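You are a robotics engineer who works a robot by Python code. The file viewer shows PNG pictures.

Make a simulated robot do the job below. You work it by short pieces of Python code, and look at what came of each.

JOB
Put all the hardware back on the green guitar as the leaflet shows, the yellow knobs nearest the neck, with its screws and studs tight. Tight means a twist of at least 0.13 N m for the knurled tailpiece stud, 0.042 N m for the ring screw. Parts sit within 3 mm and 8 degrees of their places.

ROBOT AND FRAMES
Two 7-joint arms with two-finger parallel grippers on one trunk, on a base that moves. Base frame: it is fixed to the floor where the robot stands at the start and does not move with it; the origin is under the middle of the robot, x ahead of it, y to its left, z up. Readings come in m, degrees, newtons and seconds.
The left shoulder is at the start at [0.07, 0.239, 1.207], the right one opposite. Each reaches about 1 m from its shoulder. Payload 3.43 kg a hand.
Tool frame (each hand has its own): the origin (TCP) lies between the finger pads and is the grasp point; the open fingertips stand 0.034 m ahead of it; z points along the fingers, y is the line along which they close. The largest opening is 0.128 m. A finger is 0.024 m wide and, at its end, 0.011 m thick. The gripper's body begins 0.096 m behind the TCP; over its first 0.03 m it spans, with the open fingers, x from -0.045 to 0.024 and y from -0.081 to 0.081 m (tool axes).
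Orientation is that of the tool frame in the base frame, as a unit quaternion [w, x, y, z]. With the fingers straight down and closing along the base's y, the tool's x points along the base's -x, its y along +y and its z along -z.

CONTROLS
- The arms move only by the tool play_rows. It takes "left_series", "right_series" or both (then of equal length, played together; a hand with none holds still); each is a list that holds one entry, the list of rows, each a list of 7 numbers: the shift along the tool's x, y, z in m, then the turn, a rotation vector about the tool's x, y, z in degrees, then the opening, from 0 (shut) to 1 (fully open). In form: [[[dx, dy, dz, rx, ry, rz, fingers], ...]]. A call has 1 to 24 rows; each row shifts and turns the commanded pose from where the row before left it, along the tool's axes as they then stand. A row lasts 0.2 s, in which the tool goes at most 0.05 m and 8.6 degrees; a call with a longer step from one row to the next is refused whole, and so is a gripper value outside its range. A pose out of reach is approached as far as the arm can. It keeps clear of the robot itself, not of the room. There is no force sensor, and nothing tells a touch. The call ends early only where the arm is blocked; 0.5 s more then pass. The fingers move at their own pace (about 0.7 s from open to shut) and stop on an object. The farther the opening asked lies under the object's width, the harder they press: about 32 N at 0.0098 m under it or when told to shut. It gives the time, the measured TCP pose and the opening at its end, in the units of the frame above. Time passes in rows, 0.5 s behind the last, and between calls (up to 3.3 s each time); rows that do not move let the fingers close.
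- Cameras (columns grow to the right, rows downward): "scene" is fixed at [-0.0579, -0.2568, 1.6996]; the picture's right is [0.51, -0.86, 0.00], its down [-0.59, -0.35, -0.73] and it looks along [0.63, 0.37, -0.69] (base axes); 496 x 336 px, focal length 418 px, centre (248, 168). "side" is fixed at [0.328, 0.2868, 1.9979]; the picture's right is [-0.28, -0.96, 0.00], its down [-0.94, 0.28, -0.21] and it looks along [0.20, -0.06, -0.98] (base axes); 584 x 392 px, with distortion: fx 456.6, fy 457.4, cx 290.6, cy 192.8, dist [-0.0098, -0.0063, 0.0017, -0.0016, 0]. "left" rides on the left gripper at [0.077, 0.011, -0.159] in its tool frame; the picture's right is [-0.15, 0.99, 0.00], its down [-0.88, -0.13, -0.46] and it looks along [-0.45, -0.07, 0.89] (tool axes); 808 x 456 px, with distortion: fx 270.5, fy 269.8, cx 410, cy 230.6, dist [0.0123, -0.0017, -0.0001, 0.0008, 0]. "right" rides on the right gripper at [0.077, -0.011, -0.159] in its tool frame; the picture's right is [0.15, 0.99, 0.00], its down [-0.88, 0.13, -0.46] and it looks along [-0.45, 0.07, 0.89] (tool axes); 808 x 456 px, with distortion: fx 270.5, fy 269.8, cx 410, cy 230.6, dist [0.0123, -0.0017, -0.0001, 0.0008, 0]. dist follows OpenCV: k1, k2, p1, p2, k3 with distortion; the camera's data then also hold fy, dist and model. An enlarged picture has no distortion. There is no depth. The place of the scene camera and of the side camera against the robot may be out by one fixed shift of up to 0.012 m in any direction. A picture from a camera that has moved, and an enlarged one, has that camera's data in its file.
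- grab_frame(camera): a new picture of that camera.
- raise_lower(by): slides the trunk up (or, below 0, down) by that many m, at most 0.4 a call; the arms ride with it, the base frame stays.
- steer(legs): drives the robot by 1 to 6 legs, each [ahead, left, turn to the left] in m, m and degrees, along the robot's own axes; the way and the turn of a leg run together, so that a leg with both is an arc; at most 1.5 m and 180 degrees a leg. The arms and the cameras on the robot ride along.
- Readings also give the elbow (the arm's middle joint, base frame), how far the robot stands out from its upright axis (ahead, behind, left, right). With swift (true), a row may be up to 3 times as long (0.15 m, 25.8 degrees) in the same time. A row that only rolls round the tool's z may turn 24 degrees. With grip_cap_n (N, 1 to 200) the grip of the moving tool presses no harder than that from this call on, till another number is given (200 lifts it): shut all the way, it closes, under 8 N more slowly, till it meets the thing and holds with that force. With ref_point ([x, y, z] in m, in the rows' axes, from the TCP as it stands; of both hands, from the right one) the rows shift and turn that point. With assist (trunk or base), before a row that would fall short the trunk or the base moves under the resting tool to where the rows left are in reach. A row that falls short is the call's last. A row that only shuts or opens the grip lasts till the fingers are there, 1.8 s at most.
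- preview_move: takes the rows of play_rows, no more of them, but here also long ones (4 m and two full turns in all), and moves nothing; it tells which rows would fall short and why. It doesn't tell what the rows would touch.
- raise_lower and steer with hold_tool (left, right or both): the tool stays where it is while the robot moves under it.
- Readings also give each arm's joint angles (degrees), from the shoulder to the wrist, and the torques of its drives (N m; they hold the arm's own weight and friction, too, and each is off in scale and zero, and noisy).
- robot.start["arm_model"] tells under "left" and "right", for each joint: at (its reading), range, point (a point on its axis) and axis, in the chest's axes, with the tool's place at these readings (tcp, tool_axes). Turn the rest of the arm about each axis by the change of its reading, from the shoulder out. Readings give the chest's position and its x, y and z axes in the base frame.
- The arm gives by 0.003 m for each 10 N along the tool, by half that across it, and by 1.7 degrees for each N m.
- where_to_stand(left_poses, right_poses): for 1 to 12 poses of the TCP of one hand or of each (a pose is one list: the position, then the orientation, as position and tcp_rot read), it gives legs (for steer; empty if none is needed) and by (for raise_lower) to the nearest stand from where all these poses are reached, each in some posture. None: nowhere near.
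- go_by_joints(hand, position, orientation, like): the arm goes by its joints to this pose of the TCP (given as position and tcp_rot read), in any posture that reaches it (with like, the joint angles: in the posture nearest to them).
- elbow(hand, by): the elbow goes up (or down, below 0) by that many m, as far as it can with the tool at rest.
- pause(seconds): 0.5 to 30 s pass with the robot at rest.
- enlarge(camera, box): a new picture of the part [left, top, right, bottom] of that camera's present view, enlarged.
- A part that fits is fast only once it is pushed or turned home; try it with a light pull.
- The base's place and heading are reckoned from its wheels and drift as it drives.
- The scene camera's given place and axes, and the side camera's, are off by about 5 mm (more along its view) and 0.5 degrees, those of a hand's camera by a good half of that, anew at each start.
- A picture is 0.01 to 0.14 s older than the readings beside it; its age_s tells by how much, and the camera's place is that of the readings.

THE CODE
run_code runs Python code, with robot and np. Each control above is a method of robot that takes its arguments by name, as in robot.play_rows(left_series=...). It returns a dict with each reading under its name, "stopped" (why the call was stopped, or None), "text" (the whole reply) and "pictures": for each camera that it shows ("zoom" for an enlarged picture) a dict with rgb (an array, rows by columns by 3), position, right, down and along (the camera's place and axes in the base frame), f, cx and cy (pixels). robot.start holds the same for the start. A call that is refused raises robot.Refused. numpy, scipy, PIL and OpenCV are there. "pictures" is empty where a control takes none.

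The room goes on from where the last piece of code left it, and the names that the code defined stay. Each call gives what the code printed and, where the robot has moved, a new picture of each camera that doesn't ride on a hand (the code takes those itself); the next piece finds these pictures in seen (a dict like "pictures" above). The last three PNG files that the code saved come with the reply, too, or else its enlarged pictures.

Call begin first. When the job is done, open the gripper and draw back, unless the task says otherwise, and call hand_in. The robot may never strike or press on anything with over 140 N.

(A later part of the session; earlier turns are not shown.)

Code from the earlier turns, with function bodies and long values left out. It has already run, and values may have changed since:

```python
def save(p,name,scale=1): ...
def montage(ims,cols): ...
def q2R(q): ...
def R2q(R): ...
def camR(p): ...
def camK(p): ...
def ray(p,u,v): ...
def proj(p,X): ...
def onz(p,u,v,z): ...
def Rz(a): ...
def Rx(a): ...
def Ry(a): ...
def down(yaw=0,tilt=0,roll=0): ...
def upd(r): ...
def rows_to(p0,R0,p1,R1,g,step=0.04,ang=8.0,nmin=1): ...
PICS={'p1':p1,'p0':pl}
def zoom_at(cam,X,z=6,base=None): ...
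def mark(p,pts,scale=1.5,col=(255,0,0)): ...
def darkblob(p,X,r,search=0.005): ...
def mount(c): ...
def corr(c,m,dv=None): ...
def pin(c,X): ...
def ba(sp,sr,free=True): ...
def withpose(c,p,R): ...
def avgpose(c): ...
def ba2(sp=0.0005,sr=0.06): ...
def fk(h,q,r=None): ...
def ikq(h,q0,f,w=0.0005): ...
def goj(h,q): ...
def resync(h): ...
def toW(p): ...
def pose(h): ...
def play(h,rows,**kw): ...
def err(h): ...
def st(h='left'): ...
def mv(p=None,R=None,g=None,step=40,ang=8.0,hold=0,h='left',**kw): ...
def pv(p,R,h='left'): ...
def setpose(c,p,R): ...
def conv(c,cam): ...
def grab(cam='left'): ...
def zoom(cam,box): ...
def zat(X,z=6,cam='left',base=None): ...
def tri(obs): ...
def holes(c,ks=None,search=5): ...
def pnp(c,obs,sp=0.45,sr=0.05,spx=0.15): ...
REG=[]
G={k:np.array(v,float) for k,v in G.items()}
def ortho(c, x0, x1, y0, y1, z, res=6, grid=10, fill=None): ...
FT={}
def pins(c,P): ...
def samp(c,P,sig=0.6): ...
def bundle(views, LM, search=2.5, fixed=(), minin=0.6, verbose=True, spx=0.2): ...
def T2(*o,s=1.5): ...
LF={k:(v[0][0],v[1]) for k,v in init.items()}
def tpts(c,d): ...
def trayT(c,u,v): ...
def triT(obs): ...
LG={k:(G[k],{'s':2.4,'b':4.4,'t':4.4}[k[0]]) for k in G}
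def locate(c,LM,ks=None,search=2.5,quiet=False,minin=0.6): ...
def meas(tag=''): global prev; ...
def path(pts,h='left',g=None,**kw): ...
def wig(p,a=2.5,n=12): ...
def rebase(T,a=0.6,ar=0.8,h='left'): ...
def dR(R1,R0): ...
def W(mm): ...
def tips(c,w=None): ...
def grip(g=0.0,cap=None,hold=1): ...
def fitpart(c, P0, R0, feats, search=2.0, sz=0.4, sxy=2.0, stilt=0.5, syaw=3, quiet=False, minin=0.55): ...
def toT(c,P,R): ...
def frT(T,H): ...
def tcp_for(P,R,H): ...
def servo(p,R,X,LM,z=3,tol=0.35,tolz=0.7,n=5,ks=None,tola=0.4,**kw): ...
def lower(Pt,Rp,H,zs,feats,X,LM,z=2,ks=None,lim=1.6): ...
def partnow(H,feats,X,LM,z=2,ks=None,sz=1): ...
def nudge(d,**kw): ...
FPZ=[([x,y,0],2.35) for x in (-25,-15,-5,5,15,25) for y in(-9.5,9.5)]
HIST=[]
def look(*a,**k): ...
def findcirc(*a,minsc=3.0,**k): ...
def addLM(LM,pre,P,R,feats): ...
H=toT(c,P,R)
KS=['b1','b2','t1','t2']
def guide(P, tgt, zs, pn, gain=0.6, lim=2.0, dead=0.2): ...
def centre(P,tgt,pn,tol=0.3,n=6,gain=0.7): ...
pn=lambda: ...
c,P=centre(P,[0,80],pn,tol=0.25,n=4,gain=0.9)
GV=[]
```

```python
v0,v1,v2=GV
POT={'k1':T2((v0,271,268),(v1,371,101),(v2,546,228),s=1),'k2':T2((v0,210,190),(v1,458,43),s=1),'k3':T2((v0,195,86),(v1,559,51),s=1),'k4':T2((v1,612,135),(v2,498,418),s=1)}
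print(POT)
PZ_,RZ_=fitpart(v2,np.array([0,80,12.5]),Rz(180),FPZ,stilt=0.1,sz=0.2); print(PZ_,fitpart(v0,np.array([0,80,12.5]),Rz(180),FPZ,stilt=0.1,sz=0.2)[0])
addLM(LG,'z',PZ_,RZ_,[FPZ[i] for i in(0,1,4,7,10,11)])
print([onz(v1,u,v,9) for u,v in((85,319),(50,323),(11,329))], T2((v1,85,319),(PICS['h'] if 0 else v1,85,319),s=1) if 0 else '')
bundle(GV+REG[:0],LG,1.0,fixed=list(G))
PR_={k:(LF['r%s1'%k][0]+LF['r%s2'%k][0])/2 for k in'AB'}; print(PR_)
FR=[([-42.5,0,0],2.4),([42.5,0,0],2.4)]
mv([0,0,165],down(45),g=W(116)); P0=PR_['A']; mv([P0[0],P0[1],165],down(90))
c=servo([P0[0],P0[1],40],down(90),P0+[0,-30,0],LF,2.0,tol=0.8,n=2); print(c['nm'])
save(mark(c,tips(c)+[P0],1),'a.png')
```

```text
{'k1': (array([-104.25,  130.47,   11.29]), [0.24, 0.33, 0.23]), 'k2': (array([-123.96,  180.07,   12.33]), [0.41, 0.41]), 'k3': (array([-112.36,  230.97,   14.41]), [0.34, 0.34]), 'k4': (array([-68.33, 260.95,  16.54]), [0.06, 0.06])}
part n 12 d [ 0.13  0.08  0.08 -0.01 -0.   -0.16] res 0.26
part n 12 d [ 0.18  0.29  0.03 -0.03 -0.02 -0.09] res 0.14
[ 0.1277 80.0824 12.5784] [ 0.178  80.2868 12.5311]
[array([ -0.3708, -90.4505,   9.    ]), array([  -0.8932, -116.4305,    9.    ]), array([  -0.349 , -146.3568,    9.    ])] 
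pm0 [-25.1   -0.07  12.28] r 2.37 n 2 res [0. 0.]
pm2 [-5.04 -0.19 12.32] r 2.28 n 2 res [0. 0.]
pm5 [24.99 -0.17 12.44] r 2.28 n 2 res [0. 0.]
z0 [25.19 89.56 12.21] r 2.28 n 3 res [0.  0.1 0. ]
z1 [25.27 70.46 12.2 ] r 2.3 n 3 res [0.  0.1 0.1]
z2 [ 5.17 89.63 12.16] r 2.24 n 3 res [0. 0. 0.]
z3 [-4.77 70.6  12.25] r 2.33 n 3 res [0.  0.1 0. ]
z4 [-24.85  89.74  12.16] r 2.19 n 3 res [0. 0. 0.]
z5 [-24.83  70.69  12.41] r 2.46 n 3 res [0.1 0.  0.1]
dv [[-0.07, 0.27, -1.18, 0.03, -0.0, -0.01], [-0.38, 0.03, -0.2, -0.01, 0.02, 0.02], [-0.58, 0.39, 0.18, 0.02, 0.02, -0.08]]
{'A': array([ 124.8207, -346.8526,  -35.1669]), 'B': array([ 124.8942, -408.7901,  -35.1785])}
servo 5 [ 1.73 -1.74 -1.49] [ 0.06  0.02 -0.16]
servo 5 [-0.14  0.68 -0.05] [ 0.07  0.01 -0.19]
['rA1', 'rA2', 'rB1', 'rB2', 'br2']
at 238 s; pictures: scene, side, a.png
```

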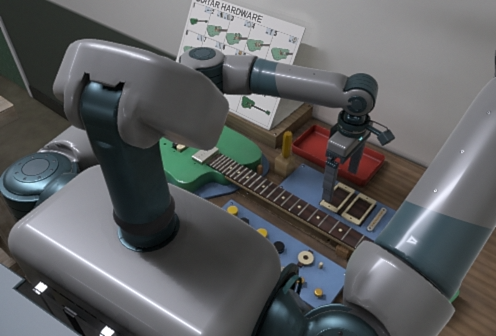

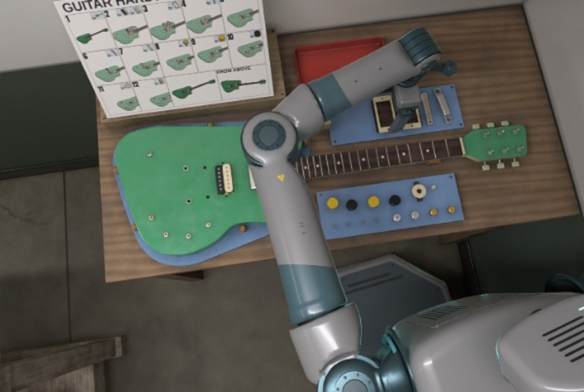

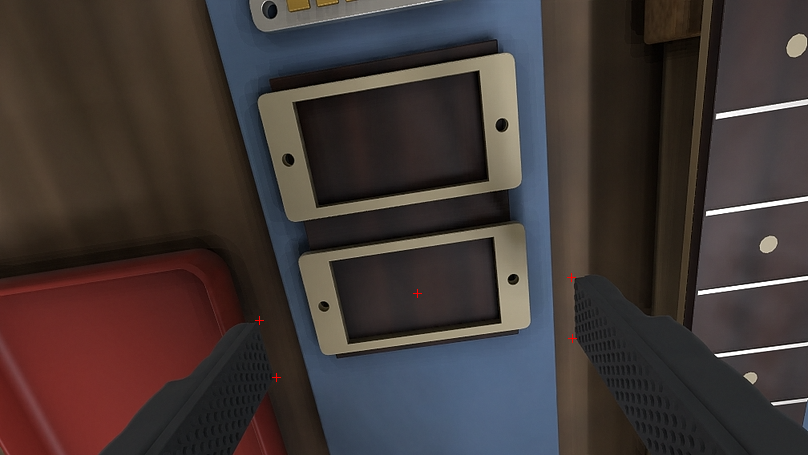

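```python
def onx(c,u,v,x,ax=0):
    o,r=ray(c,u,v); return o+r*(x-o[ax])/r[ax]
g=FT['g']
print(onz(g,660/1.5,356.5/1.5,-35.17),onx(g,658/1.5,342/1.5,160.5))
print('rim',T2((FT['b'],835,566),(g,812,476)),onz(c,245,300,-30),onz(c,245,300,-40))
crop=g['rgb'][215:275,380:510]; save(crop,'a.png',8)
save(ortho(c,150,230,-400,-310,-30,6),'b.png')
```

```text
[ 160.37   -407.9035  -35.17  ] [ 160.5    -408.1081  -40.4394]
rim (array([ 198.72, -370.17,  -16.95]), [0.37, 0.37]) [ 199.2913 -356.2586  -30.    ] [ 203.1776 -353.3558  -40.    ]
at 238 s; pictures: a.png, b.png
```

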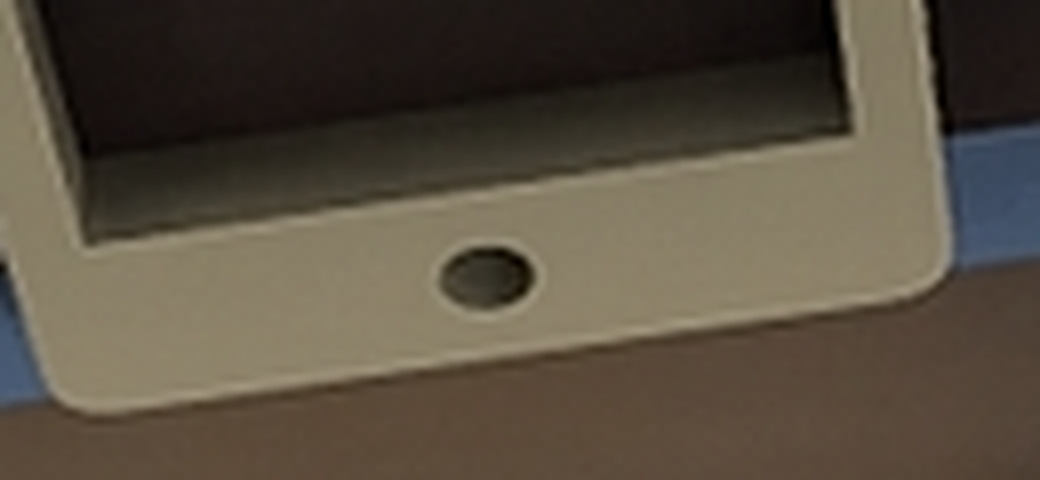

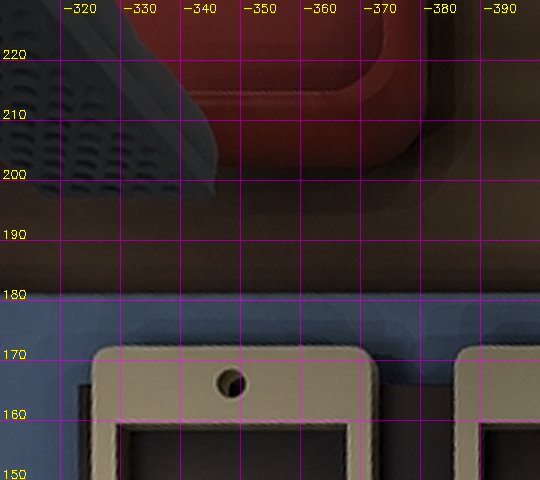

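```python
def pickring(P0,own):
    mv(g=W(106))
    c=servo([P0[0],P0[1],8],down(90),P0+[0,-30,0],LF,2.0,tol=0.8,n=2,step=15)
    c=servo([P0[0],P0[1],-6.0],down(90),P0+[0,-30,0],LF,2.0,tol=0.7,tolz=0.5,n=4,step=6); st(); print(c['nm'])
    assert all(k in c['nm'] for k in own)
    for k in own: LF.pop(k)
    grip(0,15)
    c=look(P0+[0,-30,0],LF,2.0); P,R=fitpart(c,P0,np.eye(3),FR,stilt=0.05); H=toT(c,P,R); print(H[0])
    nudge([0,0,15],step=8)
    c=zat(P0+[0,0,15],2.5); P,R=fitpart(c,*frT(c['T'],H),FR,sz=1,stilt=0.05); H=toT(c,P,R); print(H[0],dR(H[1],down(90).T)); st()
    return c,H
c,H=pickring(P0,['rA1','rA2'])
save(mark(c,[frT(c['T'],H)[0]+frT(c['T'],H)[1]@[x,y,z] for x in(-35.6,35.6) for y in(-19.7,19.7) for z in(0,-5)],1.5),'a.png')
```

```text
servo 4 [-0.18  0.76 -0.07] [ 0.12  0.14 -0.18]
servo 4 [-0.66 -0.04  0.62] [ 0.16  0.08 -0.16]
servo 4 [-0.11  0.27 -0.4 ] [ 0.22  0.12 -0.17]
l pos [ 125.3 -346.4   -6.5] err [ 0.5  0.5 -0.5] [ 0.24  0.1  -0.14] w 105.9 q [ 85   6 -92  83  85 -87 159] tau [27.23, -0.09, 9.7, 0.24, 0.04, 0.11, -0.1]
['rA1', 'rA2', 'rB1', 'rB2']
w 97.9
loc ['rB1', 'rB2'] d [-0.42 -0.    0.03 -0.    0.   -0.02] res 0.03
part n 2 d [-0.13 -0.03 -0.19  0.    0.   -0.12] res 0.04
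[ 0.4915  0.1518 28.9353]
part n 2 d [ 0.01  0.1  -0.12  0.    0.    0.02] res 0.0
[ 0.3963  0.1424 29.0604] [ 0.1846  0.1704 -0.0692]
l pos [ 122.9 -345.7    6.7] err [-1.9  1.1 -2.3] [ 0.15  0.17 -0.14] w 97.9 q [ 86   6 -91  83  86 -88 159] tau [28.2, -0.12, 10.12, 0.05, 0.19, -0.05, -0.09]
at 243 s; pictures: scene, side, a.png
```

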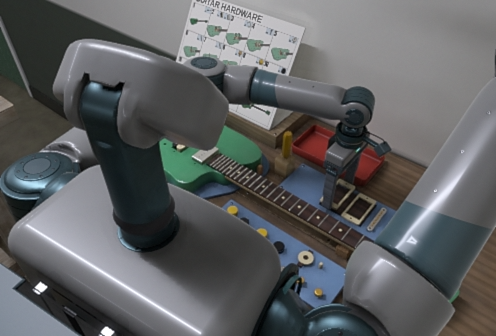

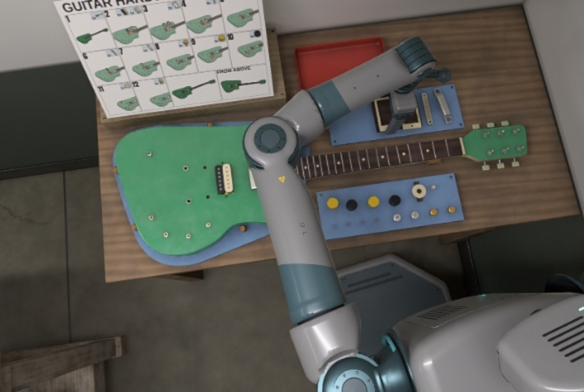

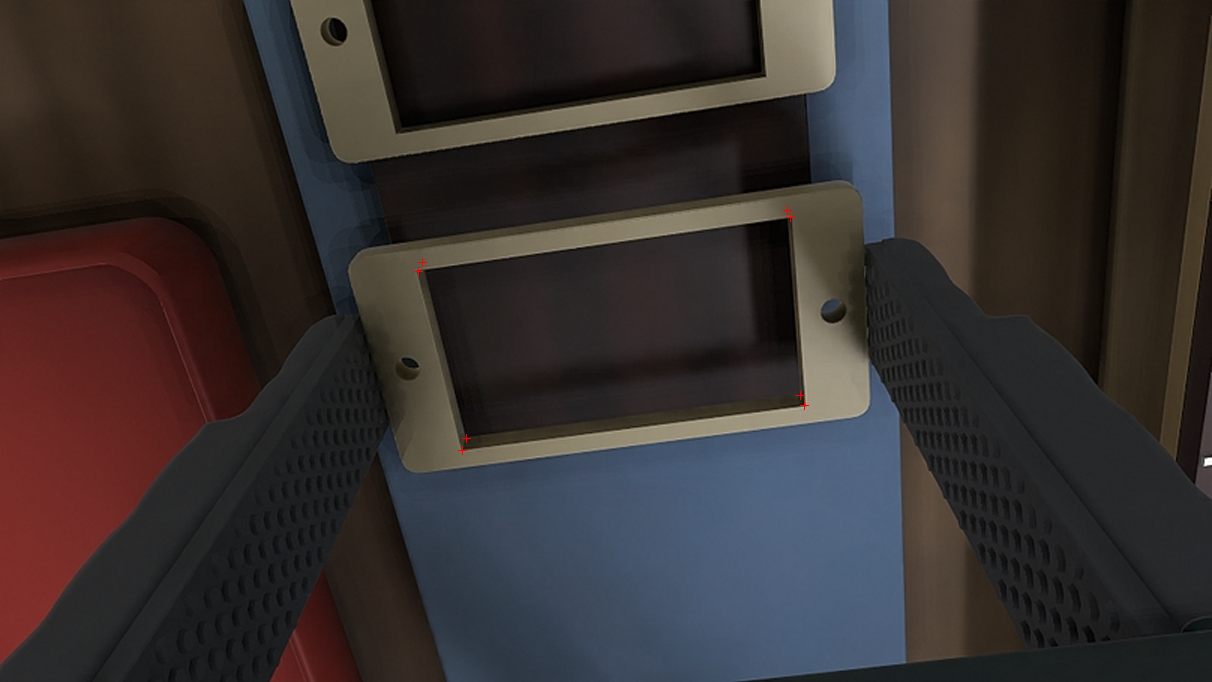

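```python
mv([124.8,-346,165],step=35); mv([0,0,165],down(0)); Rp=Rz(180)
p,R=tcp_for(np.array([0,0,35.]),Rp,H); mv([p[0],p[1],120],R)
KS=['s3','s4','b1','b2','pm0','pm2','pm5']+['z%d'%i for i in range(6)]
c=servo(p,R,[0,48,0],LG,2.0,tol=1,n=2,ks=KS)
p,R=tcp_for(np.array([0,0,21.]),Rp,H)
c=servo(p,R,[0,45,0],LG,2.0,tol=0.35,n=5,ks=KS,step=10); st()
pn=lambda:partnow(H,FR,[0,43,0],LG,2.0,KS,sz=0.3)
c,P=pn()
c,P=guide(P,[0,0],[18.5,16.5,14,11,8],pn,lim=2.2)
save(c,'a.png',1.3)
```

```text
servo 10 [-0.    2.6   1.08] [-0.05  0.21 -0.06]
servo 10 [ 0.73  0.61 -0.79] [-0.14  0.28 -0.27]
servo 10 [0.54 0.46 0.38] [-0.07  0.24 -0.28]
servo 10 [ 0.51 -0.37  0.05] [-0.07  0.25 -0.27]
servo 10 [ 0.5  -0.2  -0.12] [-0.07  0.19 -0.3 ]
servo 10 [-0.27 -0.35 -0.39] [ 0.11 -0.11  0.2 ]
servo 10 [-0.24  0.06  0.18] [ 0.11 -0.1   0.22]
l pos [-0.1 -0.4 49.9] err [ 0.1 -0.1 -0.2] [ 0.11 -0.06  0.18] w 97.9 q [ 83  55 -80 117  88 -95 -36] tau [20.89, 2.77, 9.78, -0.06, 0.17, -0.05, -0.09]
n 10 part [-0.23  0.14 21.24] [  -0.11    0.08 -179.83] slip [ 0.04 -0.05 -0.04] cmd-true [ 0.2 -0.1 -0.2] tau [20.89, 2.77, 9.78, -0.06, 0.17, -0.05, -0.09]
n 10 part [ 0.51 -0.09 18.12] [  -0.17   -0.05 -179.83] slip [ 0.04 -0.05 -0.05] cmd-true [-0.4  0.2  0.2] tau [20.0, 2.19, 9.49, 0.37, -0.06, 0.12, -0.03]
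n 10 part [-0.07 -0.31 15.77] [  -0.16    0.04 -179.85] slip [ 0.05 -0.03 -0.08] cmd-true [-0.1  0.4  0.6] tau [20.04, 2.87, 9.31, -0.01, -0.04, 0.11, -0.06]
n 10 part [-0.45 -0.05 13.3 ] [  -0.09    0.04 -179.84] slip [ 0.05 -0.03 -0.08] cmd-true [0.3 0.3 0.5] tau [20.02, 2.97, 9.42, 0.33, -0.02, 0.14, -0.06]
n 10 part [-0.33 -0.36 10.06] [  -0.15    0.03 -179.83] slip [ 0.08 -0.04 -0.11] cmd-true [0.4 0.7 0.8] tau [19.99, 2.1, 9.31, 0.56, -0.01, 0.1, -0.01]
n 10 part [-0.24 -0.09  7.53] [  -0.22    0.02 -179.87] slip [ 0.06 -0.04 -0.1 ] cmd-true [0.5 0.7 0.3] tau [19.96, 3.1, 9.33, 0.52, -0.01, 0.12, -0.01]
at 260 s; pictures: scene, side, a.png
```

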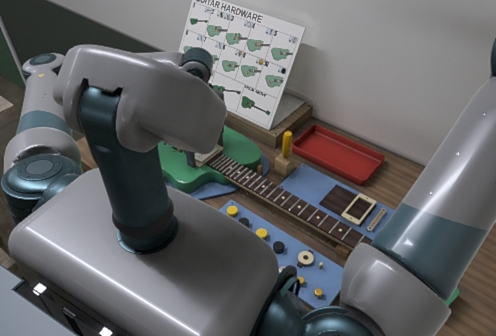

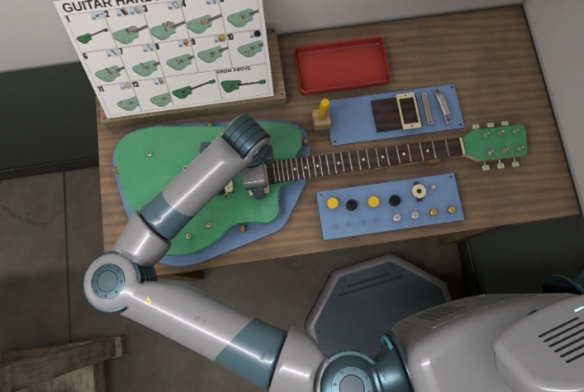

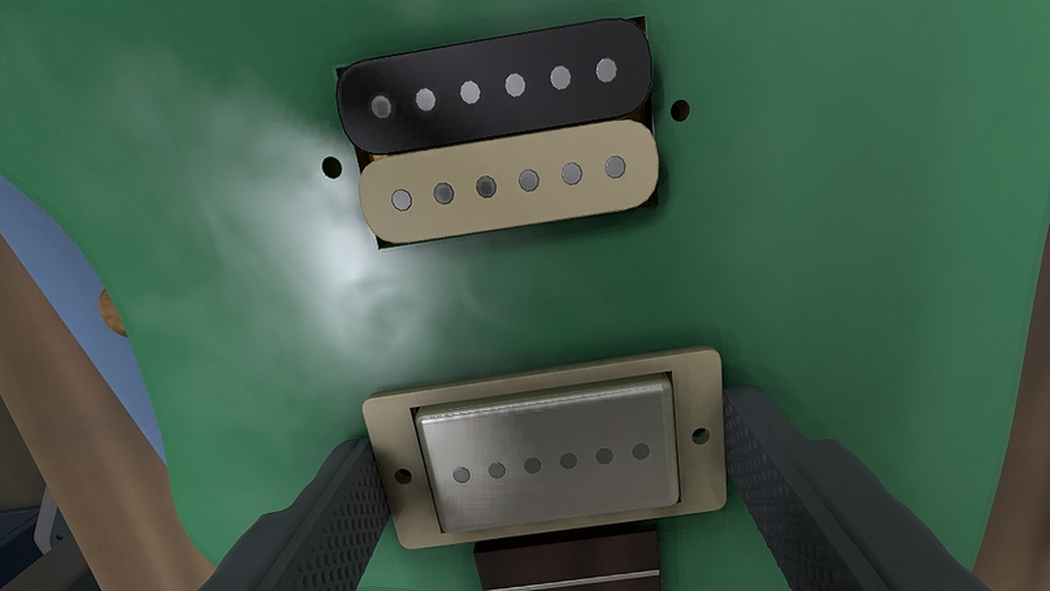

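```python
c,P=guide(P,[0,0],[6.2,5.2],pn,lim=2.2)
c,P=centre(P,[0,0],pn,tol=0.15,n=8,gain=0.9)
save(c,'a.png',0.3)
```

```text
n 10 part [-0.13 -0.51  6.41] [  -0.09   -0.05 -179.87] slip [ 0.06 -0.04 -0.08] cmd-true [0.5 1.  0.1] tau [20.25, 1.96, 9.34, 0.1, -0.06, 0.15, -0.05]
n 10 part [ 0.5  -0.09  6.32] [  -0.02   -0.17 -179.88] slip [ 0.06 -0.06 -0.11] cmd-true [-0.2  0.9 -0.8] tau [19.09, 2.69, 8.66, -0.2, -0.17, -0.1, -0.06]
n 10 part [0.55 0.01 6.31] [  -0.03   -0.17 -179.84] slip [ 0.06 -0.06 -0.11] cmd-true [-0.7  0.8 -0.8] tau [19.38, 3.03, 8.51, 0.5, -0.26, 0.12, -0.03]
n 10 part [0.54 0.01 6.3 ] [  -0.08   -0.14 -179.82] slip [ 0.06 -0.05 -0.11] cmd-true [-1.1  0.9 -0.8] tau [17.32, 2.24, 7.75, 0.98, 0.21, 0.15, 0.03]
n 10 part [-0.2   0.03  6.31] [  -0.07   -0.15 -179.82] slip [ 0.07 -0.06 -0.13] cmd-true [-0.9  0.8 -0.7] tau [17.54, 3.52, 7.78, 0.87, 0.13, -0.12, -0.02]
n 10 part [-0.66  0.1   6.26] [  -0.07   -0.13 -179.79] slip [ 0.05 -0.04 -0.09] cmd-true [-0.2  0.7 -0.7] tau [17.86, 2.94, 7.48, 0.43, 0.15, -0.22, -0.05]
n 10 part [-0.66  0.11  6.26] [  -0.1    -0.09 -179.8 ] slip [ 0.05 -0.05 -0.1 ] cmd-true [ 0.4  0.6 -0.7] tau [17.97, 2.54, 7.87, -0.17, 0.06, -0.08, -0.12]
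n 10 part [-0.08  0.48  6.3 ] [  -0.11   -0.13 -179.83] slip [ 0.06 -0.07 -0.14] cmd-true [ 0.4  0.2 -0.7] tau [18.4, 2.39, 7.92, 0.2, -0.24, -0.02, -0.01]
n 10 part [-0.07  0.21  6.28] [  -0.22   -0.1  -179.85] slip [ 0.06 -0.07 -0.13] cmd-true [ 0.4  0.1 -0.7] tau [18.11, 2.29, 7.8, 0.86, -0.03, 0.69, 0.06]
n 10 part [-0.13 -0.11  6.26] [  -0.22   -0.08 -179.87] slip [ 0.06 -0.04 -0.13] cmd-true [ 0.6  0.2 -0.7] tau [17.66, 2.92, 7.8, 0.68, 0.08, 0.32, 0.03]
at 265 s; pictures: scene, side, a.png
```

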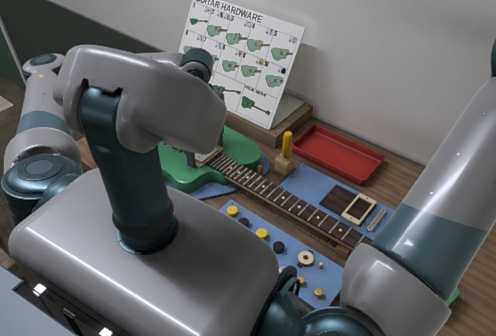

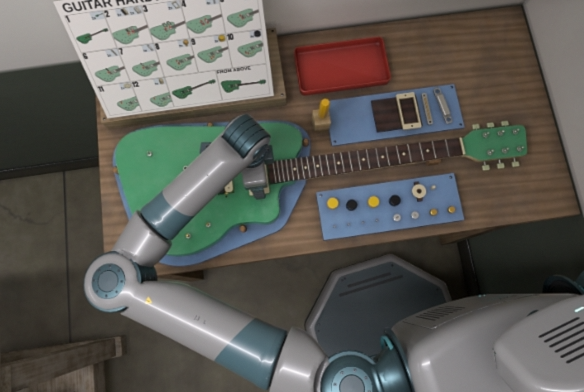

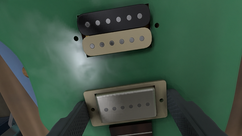

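```python
grip(W(108)); rebase(c['T'],1,0); nudge([0,0,30],step=10)
mv([0,-20,80],down(-90),hold=1)
c=look([0,40,0],LG,2.2,KS); P1,R1=fitpart(c,np.array([0,0,6.1]),Rz(180),FR,stilt=0.05,sz=0.2); print(P1,dR(R1,Rz(180))); save(c,'a.png',0.8)
P0=PR_['B']
mv([0,0,165],down(0),g=W(106)); mv([P0[0],P0[1],165],down(90))
c=servo([P0[0],P0[1],40],down(90),P0+[0,-30,0],LF,2.0,tol=0.8,n=2); print(c['nm'])
assert 'rB1' in c['nm'] and 'rB2' in c['nm']
c,H=pickring(P0,['rB1','rB2']); save(c,'b.png',0.8)
```

```text
w 107.9
loc ['s3', 's4', 'pm0', 'pm2', 'pm5', 'z0', 'z1', 'z2', 'z3', 'z4', 'z5'] d [-0.15  0.41  0.47  0.04  0.03  0.  ] res 0.45
part n 2 d [-0.26 -0.18  0.15 -0.    0.    0.17] res 0.15
[-0.2575 -0.18    6.2478] [-0.      0.0018  0.1703]
servo 5 [ 0.47  0.84 -3.16] [-0.1   0.02  0.07]
servo 6 [0.63 0.46 0.27] [-0.08  0.04  0.1 ]
['rB1', 'rB2', 'br1', 'br2', 'tp1', 'tp2']
servo 5 [-0.56 -0.36  0.48] [-0.13  0.02  0.06]
servo 5 [ 0.37 -0.38  1.99] [-0.09  0.12  0.09]
servo 5 [ 0.57  0.64 -0.46] [-0.1  -0.03  0.08]
servo 5 [-0.5   0.21  0.35] [-0.1  -0.03  0.06]
l pos [ 123.  -410.3   -4.7] err [-1.9 -1.5  1.3] [-0.16 -0.01  0.11] w 105.7 q [ 88  -2 -96  77  89 -84 161] tau [27.93, 0.47, 9.71, 0.06, 0.16, -0.03, -0.01]
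['rB1', 'rB2', 'br1', 'br2', 'tp2']
w 97.9
loc ['br1', 'br2', 'tp2'] d [ 0.75  1.07 -0.53  0.01 -0.   -0.02] res 0.14
part n 2 d [-0.28 -0.56 -0.14 -0.    0.    0.11] res 0.03
[ 0.28    0.1012 29.7906]
part n 2 d [-0.05  0.12 -0.08 -0.    0.    0.01] res 0.0
[ 0.1562  0.1529 29.8742] [ 0.0915 -0.0612  0.009 ]
l pos [ 126.  -409.5    9.1] err [ 1.1 -0.7  0.1] [-0.09  0.07  0.11] w 97.9 q [ 89  -2 -95  77  90 -85 161] tau [28.08, -0.34, 9.91, -0.43, 0.2, -0.02, -0.05]
at 282 s; pictures: scene, side, a.png, b.png
```

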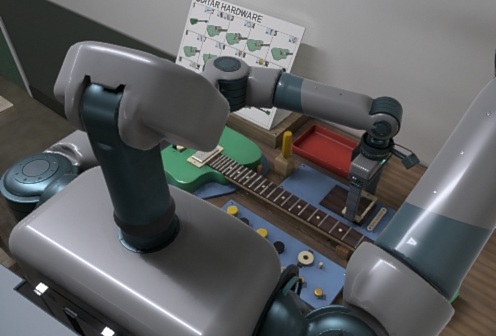

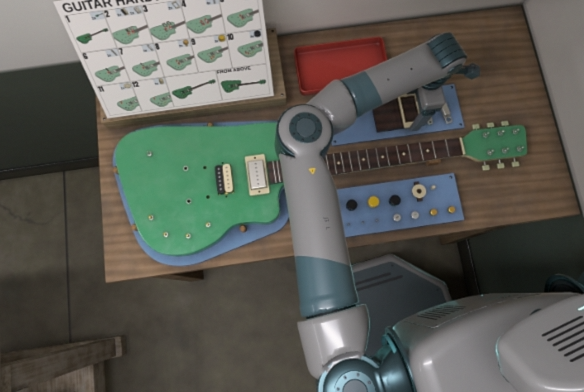

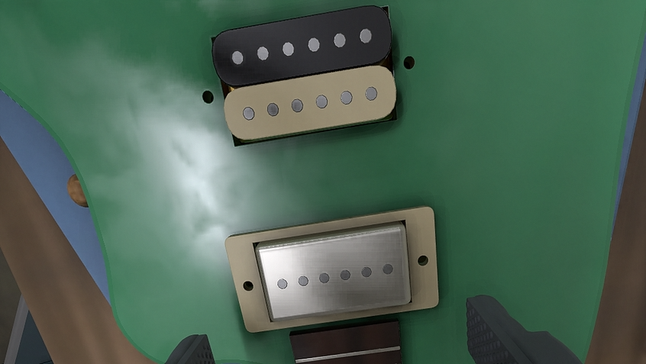

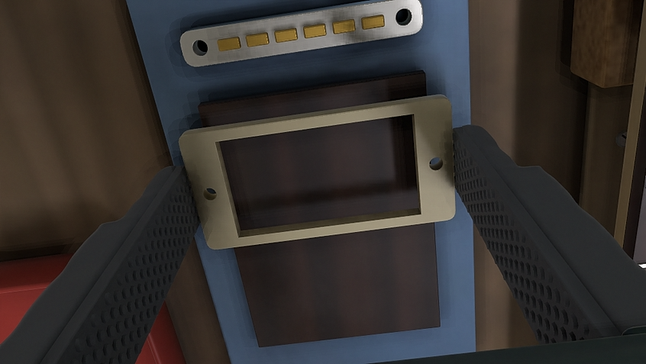

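```python
mv([124.8,-408,165],step=35); mv([0,40,165],down(0)); Rp=Rz(180)
p,R=tcp_for(np.array([0,80,35.]),Rp,H); mv([p[0],p[1],120],R)
KS=['b1','b2','t1','t2']
c=servo(p,R,[0,128,0],LG,1.8,tol=1,n=2,ks=KS)
p,R=tcp_for(np.array([0.1,80.1,21.]),Rp,H)
c=servo(p,R,[0,125,0],LG,1.8,tol=0.35,n=5,ks=KS,step=10); st()
pn=lambda:partnow(H,FR,[0,123,0],LG,1.8,KS,sz=0.3)
c,P=pn()
c,P=guide(P,[0.1,80.1],[18.5,16.5,14,11,8],pn,lim=2.2)
save(c,'a.png',1)
```

```text
servo 4 [-0.03 -0.5  -1.27] [ 0.09 -0.11  0.2 ]
servo 4 [ 0.33  0.45 -0.15] [ 0.06 -0.1   0.2 ]
servo 4 [-0.52 -0.6   0.84] [ 0.08 -0.05  0.17]
servo 4 [-0.2  -0.09  0.35] [ 0.13 -0.07  0.17]
l pos [-0.2 78.3 51.6] err [-0.1 -1.6  0.7] [ 0.04 -0.15  0.17] w 97.9 q [ 82  62 -80 112  87 -94 -48] tau [18.71, 3.36, 9.83, 0.03, 0.02, 0.14, -0.08]
n 4 part [-0.14 80.14 21.42] [  -0.13    0.04 -179.89] slip [ 0.06 -0.08 -0.06] cmd-true [ 0.2  0.1 -0.4] tau [18.71, 3.36, 9.83, 0.03, 0.02, 0.14, -0.08]
n 4 part [ 0.02 80.87 18.23] [  -0.11    0.02 -179.88] slip [ 0.08 -0.09 -0.03] cmd-true [ 0.2 -0.6 -0.1] tau [18.62, 3.48, 9.66, 0.18, 0.0, 0.12, -0.05]
n 4 part [ 0.06 79.73 17.73] [   0.01    0.19 -179.83] slip [ 0.06 -0.08 -0.02] cmd-true [ 0.2 -0.  -1.6] tau [17.29, 3.18, 7.89, -0.03, 0.13, 0.14, -0.09]
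n 4 part [ 0.14 79.5  13.48] [  -0.09    0.01 -179.89] slip [ 0.17 -0.09 -0.12] cmd-true [0.1 0.6 0.2] tau [19.55, 2.78, 9.83, 0.46, 0.03, 0.06, -0.03]
n 4 part [ 0.77 81.36 11.27] [   0.05    0.02 -179.91] slip [ 0.15 -0.07 -0.11] cmd-true [-0.6 -1.  -0.6] tau [18.66, 3.9, 9.89, 0.46, -0.13, -0.02, -0.07]
n 4 part [-0.75 80.53  8.55] [  -0.11    0.01 -179.89] slip [ 0.12 -0.07 -0.13] cmd-true [ 0.6 -0.9 -0.8] tau [18.57, 3.62, 9.92, 0.58, 0.16, 0.0, -0.04]
at 297 s; pictures: scene, side, a.png
```

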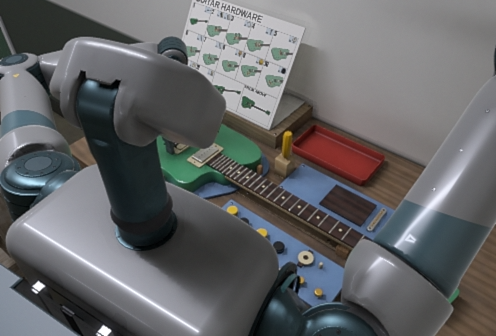

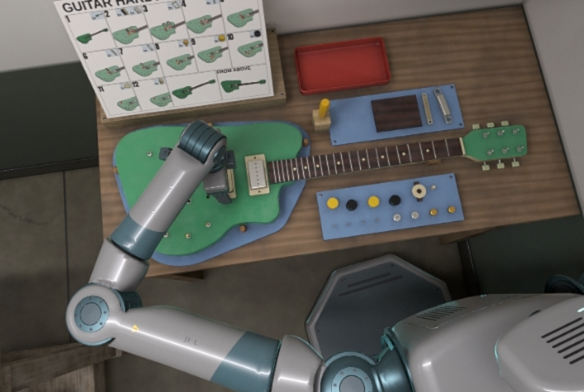

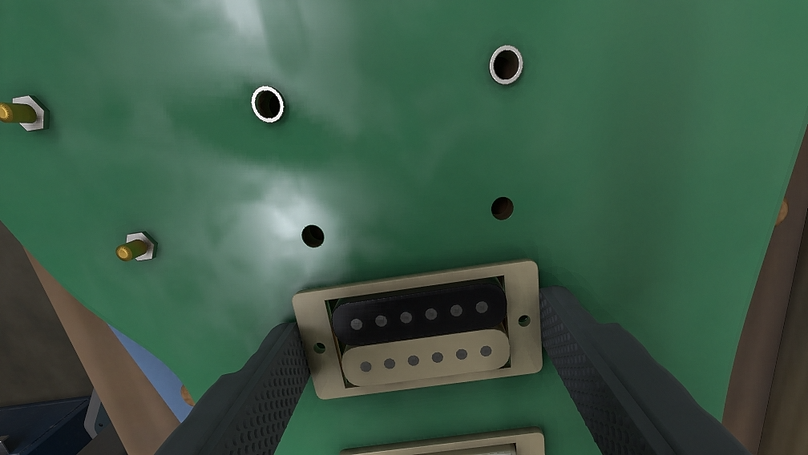

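```python
c,P=guide(P,[0,80],[6.8,5.6],pn,lim=2.2)
c,P=centre(P,[0.05,80.05],pn,tol=0.2,n=10,gain=0.7)
save(c,'a.png',0.3)
```

```text
n 4 part [-0.98 79.76  6.89] [  -0.18   -0.11 -179.9 ] slip [ 0.14 -0.08 -0.13] cmd-true [ 1.2 -0.4 -0.9] tau [18.69, 2.71, 8.91, 0.37, 0.18, 0.1, -0.01]
n 4 part [-0.82 79.64  6.53] [  -0.39   -0.03 -179.86] slip [ 0.13 -0.08 -0.12] cmd-true [ 1.6 -0.  -1.8] tau [16.96, 2.2, 8.29, 0.02, 0.03, 0.5, -0.03]
n 4 part [ 0.45 79.8   6.21] [  -0.29   -0.12 -179.85] slip [ 0.13 -0.07 -0.2 ] cmd-true [ 1.   0.1 -1.4] tau [17.38, 3.88, 8.83, 0.39, -0.08, 0.22, -0.12]
n 4 part [ 0.42 79.84  6.19] [  -0.26   -0.11 -179.89] slip [ 0.13 -0.07 -0.19] cmd-true [ 0.7  0.2 -1.4] tau [17.49, 3.64, 8.62, 0.14, -0.01, 0.0, -0.08]
n 4 part [ 0.02 80.61  6.32] [  -0.12   -0.08 -179.91] slip [ 0.14 -0.09 -0.16] cmd-true [ 0.8 -0.5 -1.5] tau [17.27, 4.1, 8.66, -0.07, 0.04, -0.13, -0.07]
n 4 part [ 0.   80.73  6.31] [  -0.13   -0.08 -179.89] slip [ 0.13 -0.08 -0.16] cmd-true [ 0.9 -1.  -1.5] tau [17.44, 3.06, 8.71, -0.07, -0.05, -0.06, -0.07]
n 4 part [-0.03 80.42  6.18] [  -0.35   -0.09 -179.88] slip [ 0.13 -0.07 -0.16] cmd-true [ 1.  -1.1 -1.4] tau [18.4, 2.96, 9.2, 0.82, 0.38, 0.27, 0.0]
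n 4 part [-0.06 79.82  6.33] [  -0.09   -0.16 -179.93] slip [ 0.13 -0.07 -0.18] cmd-true [ 1.  -0.9 -1.5] tau [18.26, 3.61, 9.42, 0.39, 0.12, 0.16, 0.0]
n 4 part [-0.05 79.79  6.32] [  -0.09   -0.15 -179.9 ] slip [ 0.12 -0.06 -0.16] cmd-true [ 1.1 -0.7 -1.5] tau [18.75, 3.38, 9.45, 0.34, 0.1, 0.1, -0.03]
n 4 part [-0.06 79.79  6.33] [  -0.09   -0.15 -179.9 ] slip [ 0.12 -0.07 -0.16] cmd-true [ 1.2 -0.5 -1.5] tau [18.69, 3.16, 9.46, 0.34, 0.07, 0.12, -0.03]
n 4 part [-0.05 79.79  6.34] [  -0.09   -0.15 -179.89] slip [ 0.12 -0.06 -0.17] cmd-true [ 1.2 -0.3 -1.5] tau [18.61, 3.24, 9.53, 0.29, 0.05, 0.08, -0.03]
n 4 part [ 0.25 79.69  6.26] [  -0.22   -0.17 -179.86] slip [ 0.12 -0.08 -0.19] cmd-true [ 1.   0.  -1.4] tau [18.02, 2.34, 8.7, -0.08, 0.0, 0.24, -0.04]
at 303 s; pictures: scene, side, a.png
```

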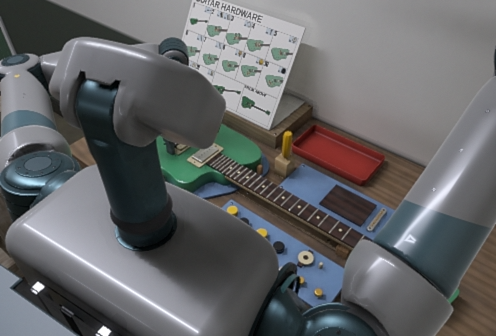

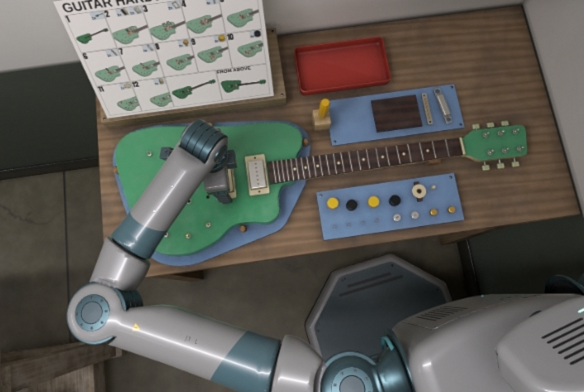

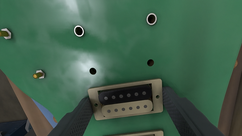

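```python
c,P=centre(P,[0.0,80.0],pn,tol=0.25,n=5,gain=0.6)
grip(W(108)); rebase(c['T'],1,0); nudge([0,0,30],step=10)
for k in ('s1','s2','s3','s4'): LG.pop(k,None)
GV=[]
mv([0,20,100],down(-90),hold=1); GV.append(look([0,85,0],LG,1.7,KS))
mv([35,40,80],down(0),hold=1); GV.append(look([0,70,0],LG,1.7,KS))
mv([0,100,110],down(90),hold=1); GV.append(look([0,60,0],LG,1.7,KS))
for k,X in dict(r1=[-42.7,-0.2,6.1],r2=[42.3,-0.2,6.1],r3=[-42.5,80,6.1],r4=[42.5,80,6.1]).items(): LG[k]=(np.array(X),2.4)
for i,y in enumerate((-90.45,-116.4,-146.35)): LG['d%d'%i]=(np.array([-0.4,y,9]),3.0)
bundle(GV,LG,1.5,fixed=KS)
save(GV[1],'a.png',1.3)
```

```text
n 4 part [ 0.32 79.68  6.26] [  -0.21   -0.17 -179.86] slip [ 0.13 -0.08 -0.19] cmd-true [ 0.8  0.2 -1.4] tau [17.61, 3.71, 8.97, 0.04, -0.04, 0.31, -0.12]
n 4 part [ 0.34 79.74  6.33] [  -0.11   -0.17 -179.87] slip [ 0.13 -0.08 -0.19] cmd-true [ 0.6  0.3 -1.5] tau [17.72, 3.61, 8.8, -0.06, -0.14, 0.11, -0.08]
n 4 part [ 0.36 79.78  6.32] [  -0.11   -0.16 -179.88] slip [ 0.13 -0.08 -0.19] cmd-true [ 0.3  0.4 -1.5] tau [17.79, 3.55, 8.78, 0.04, -0.1, 0.05, -0.07]
n 4 part [ 0.24 79.74  6.25] [  -0.21   -0.16 -179.91] slip [ 0.12 -0.08 -0.19] cmd-true [ 0.2  0.6 -1.4] tau [17.91, 3.7, 8.38, 0.76, 0.19, -0.07, 0.04]
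n 4 part [ 0.03 79.67  6.25] [  -0.21   -0.16 -179.95] slip [ 0.13 -0.06 -0.17] cmd-true [ 0.3  0.9 -1.4] tau [17.38, 3.49, 8.64, 0.51, 0.25, 0.03, -0.01]
w 107.8
loc ['b1', 'b2'] d [-0.59  0.68 -0.27  0.01  0.01 -0.02] res 0.13
loc ['b1', 'b2', 't1', 't2'] d [ 0.31  0.54 -0.2  -0.01  0.   -0.08] res 0.13
loc ['b1', 'b2', 't1', 't2'] d [ 0.39 -0.58 -0.45 -0.02 -0.   -0.03] res 0.08
pm0 [-25.    -0.08  12.47] r 2.42 n 3 res [0.1 0.  0. ]
pm2 [-5.   -0.11 12.4 ] r 2.41 n 3 res [0. 0. 0.]
pm5 [25.05 -0.18 12.32] r 2.32 n 3 res [0.  0.1 0. ]
z0 [24.72 89.8  12.09] r 2.23 n 3 res [0.  0.1 0. ]
z1 [24.93 70.7  12.33] r 2.4 n 3 res [0. 0. 0.]
z2 [ 4.7  89.71 12.11] r 2.2 n 3 res [0.  0.1 0. ]
z3 [-5.17 70.62 12.11] r 2.42 n 3 res [0.4 0.2 0.1]
z4 [-25.33  89.56  12.28] r 2.14 n 3 res [0. 0. 0.]
z5 [-25.17  70.54  12.43] r 2.01 n 3 res [0.1 0.1 0.1]
r1 [-42.76  -0.07   6.26] r 2.39 n 3 res [0.  0.1 0.1]
r2 [42.31 -0.04  6.03] r 2.4 n 3 res [0.1 0.1 0.1]
r3 [-42.5   79.41   6.3 ] r 2.4 n 3 res [0.  0.  0.1]
r4 [42.61 79.68  5.96] r 2.39 n 3 res [0. 0. 0.]
dv [[-0.54, 0.63, -0.21, 0.02, 0.02, -0.01], [0.37, 0.6, -0.27, -0.01, 0.0, -0.05], [0.33, -0.69, -0.18, -0.02, -0.01, -0.04]]
at 315 s; pictures: scene, side, a.png
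```

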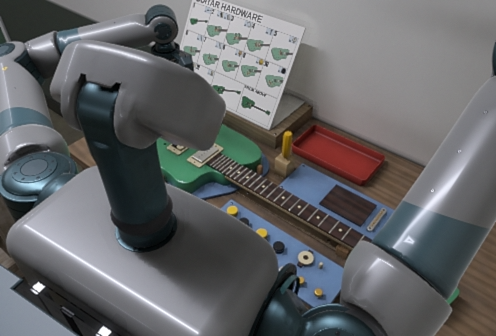

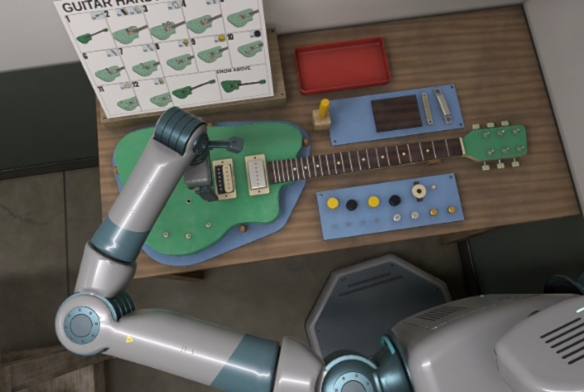

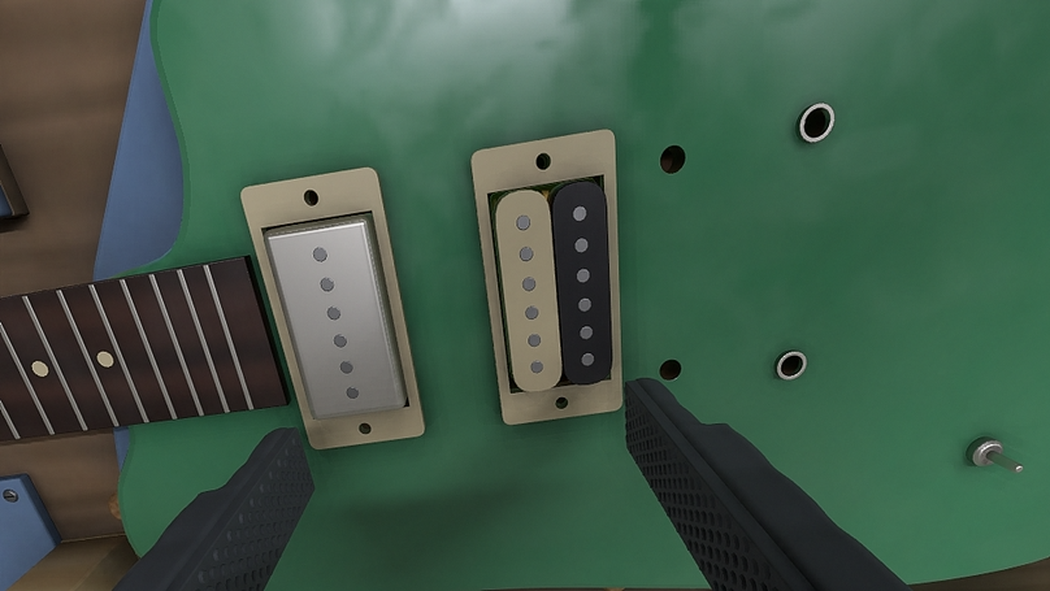

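```python
NT={}
mv([-100,-100,110],down(0),g=1.0); 
mv([-110,-230,70],down(0),hold=1); st(); NT['a']=zat([-135,-230,-30],2.6)
mv([-110,-400,70],down(0),hold=1); st(); NT['b']=zat([-135,-400,-30],2.6)
save(NT['a'],'a.png',1.5); save(NT['b'],'b.png',1.5)
```

```text
l pos [-107.8 -231.4   68.1] err [ 2.2 -1.4 -1.9] [0.11 0.01 0.27] w 127.8 q [ 85  27 -82 136  91 -97 101] tau [21.73, 1.24, 8.49, 0.18, 0.21, -0.01, 0.0]
l pos [-108.  -399.9   66.8] err [ 2.   0.1 -3.2] [ 0.24 -0.1   0.27] w 127.8 q [ 87   1 -85 121  90 -96 111] tau [21.67, 0.16, 9.61, 0.16, 0.04, 0.14, -0.09]
at 322 s; pictures: scene, side, a.png, b.png
```

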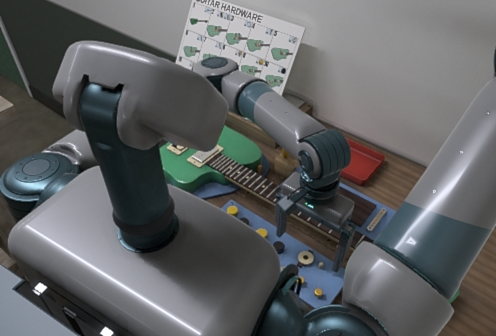

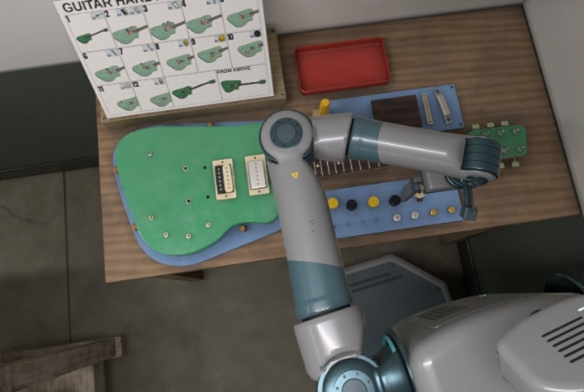

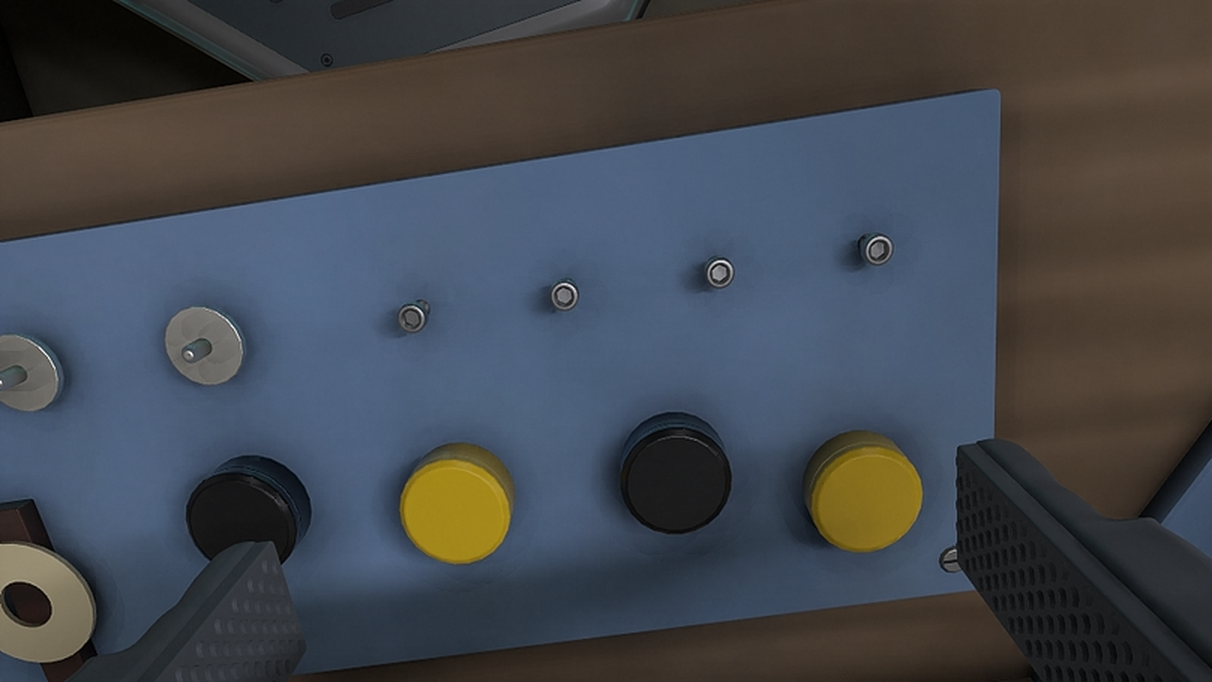

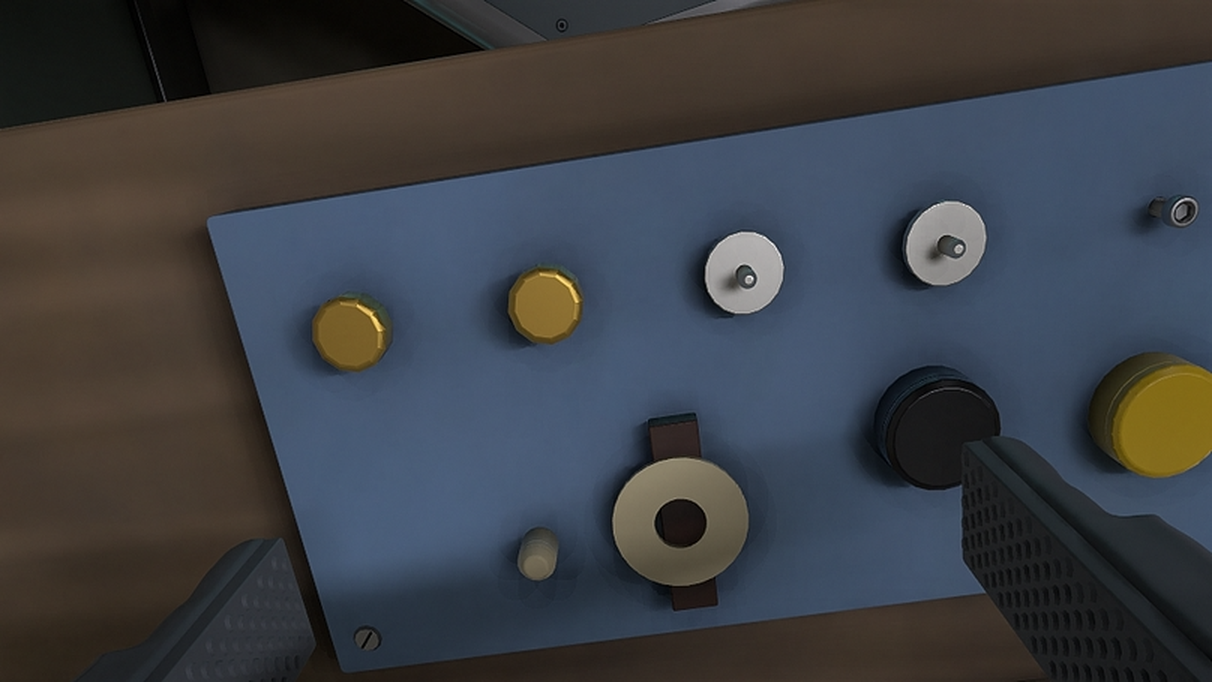

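```python
mv([-130,-380,80],down(-90),hold=1); st(); NT['c']=zat([-130,-400,-30],2.2)
mv([-130,-260,80],down(-90),hold=1); NT['d']=zat([-130,-250,-30],2.2)
mv([-150,-380,60],down(-90,30),hold=1); st(); NT['e']=zat([-140,-410,-30],3.2)
mv([-150,-200,60],down(-90,30),hold=1); st(); NT['f']=zat([-140,-240,-30],3.2)
mv([-150,-300,110],down(0),hold=1); NT['g']=zat([-140,-230,-30],2.8); NT['h']=zat([-140,-400,-30],2.8)
save(montage([NT[k] for k in 'cdgh'],2),'a.png'); save(NT['e'],'b.png',1.5); save(NT['f'],'c.png',1.5)
```

```text
l pos [-130.1 -379.9   76.8] err [-0.1  0.1 -3.2] [ 0.24  0.1  -0.06] w 127.8 q [ 87   3 -84 126  92 -97  24] tau [22.06, 0.6, 9.07, -0.53, 0.18, -0.01, -0.06]
l pos [-151.8 -377.2   56.3] err [-1.8  2.8 -3.7] [ 0.27 -0.18  0.03] w 127.8 q [ 72  20 -78 141  73 -79  20] tau [19.98, 0.52, 8.15, 0.67, -0.09, 0.67, -0.09]
l pos [-149.6 -307.6   58.1] err [   0.4 -107.6   -1.9] [0.16 0.25 0.09] w 127.8 q [ 71  32 -75 144  78 -76  11] tau [19.72, 1.62, 7.24, 0.73, 0.06, 0.52, 0.0]
at 329 s; pictures: scene, side, a.png, b.png, c.png
```

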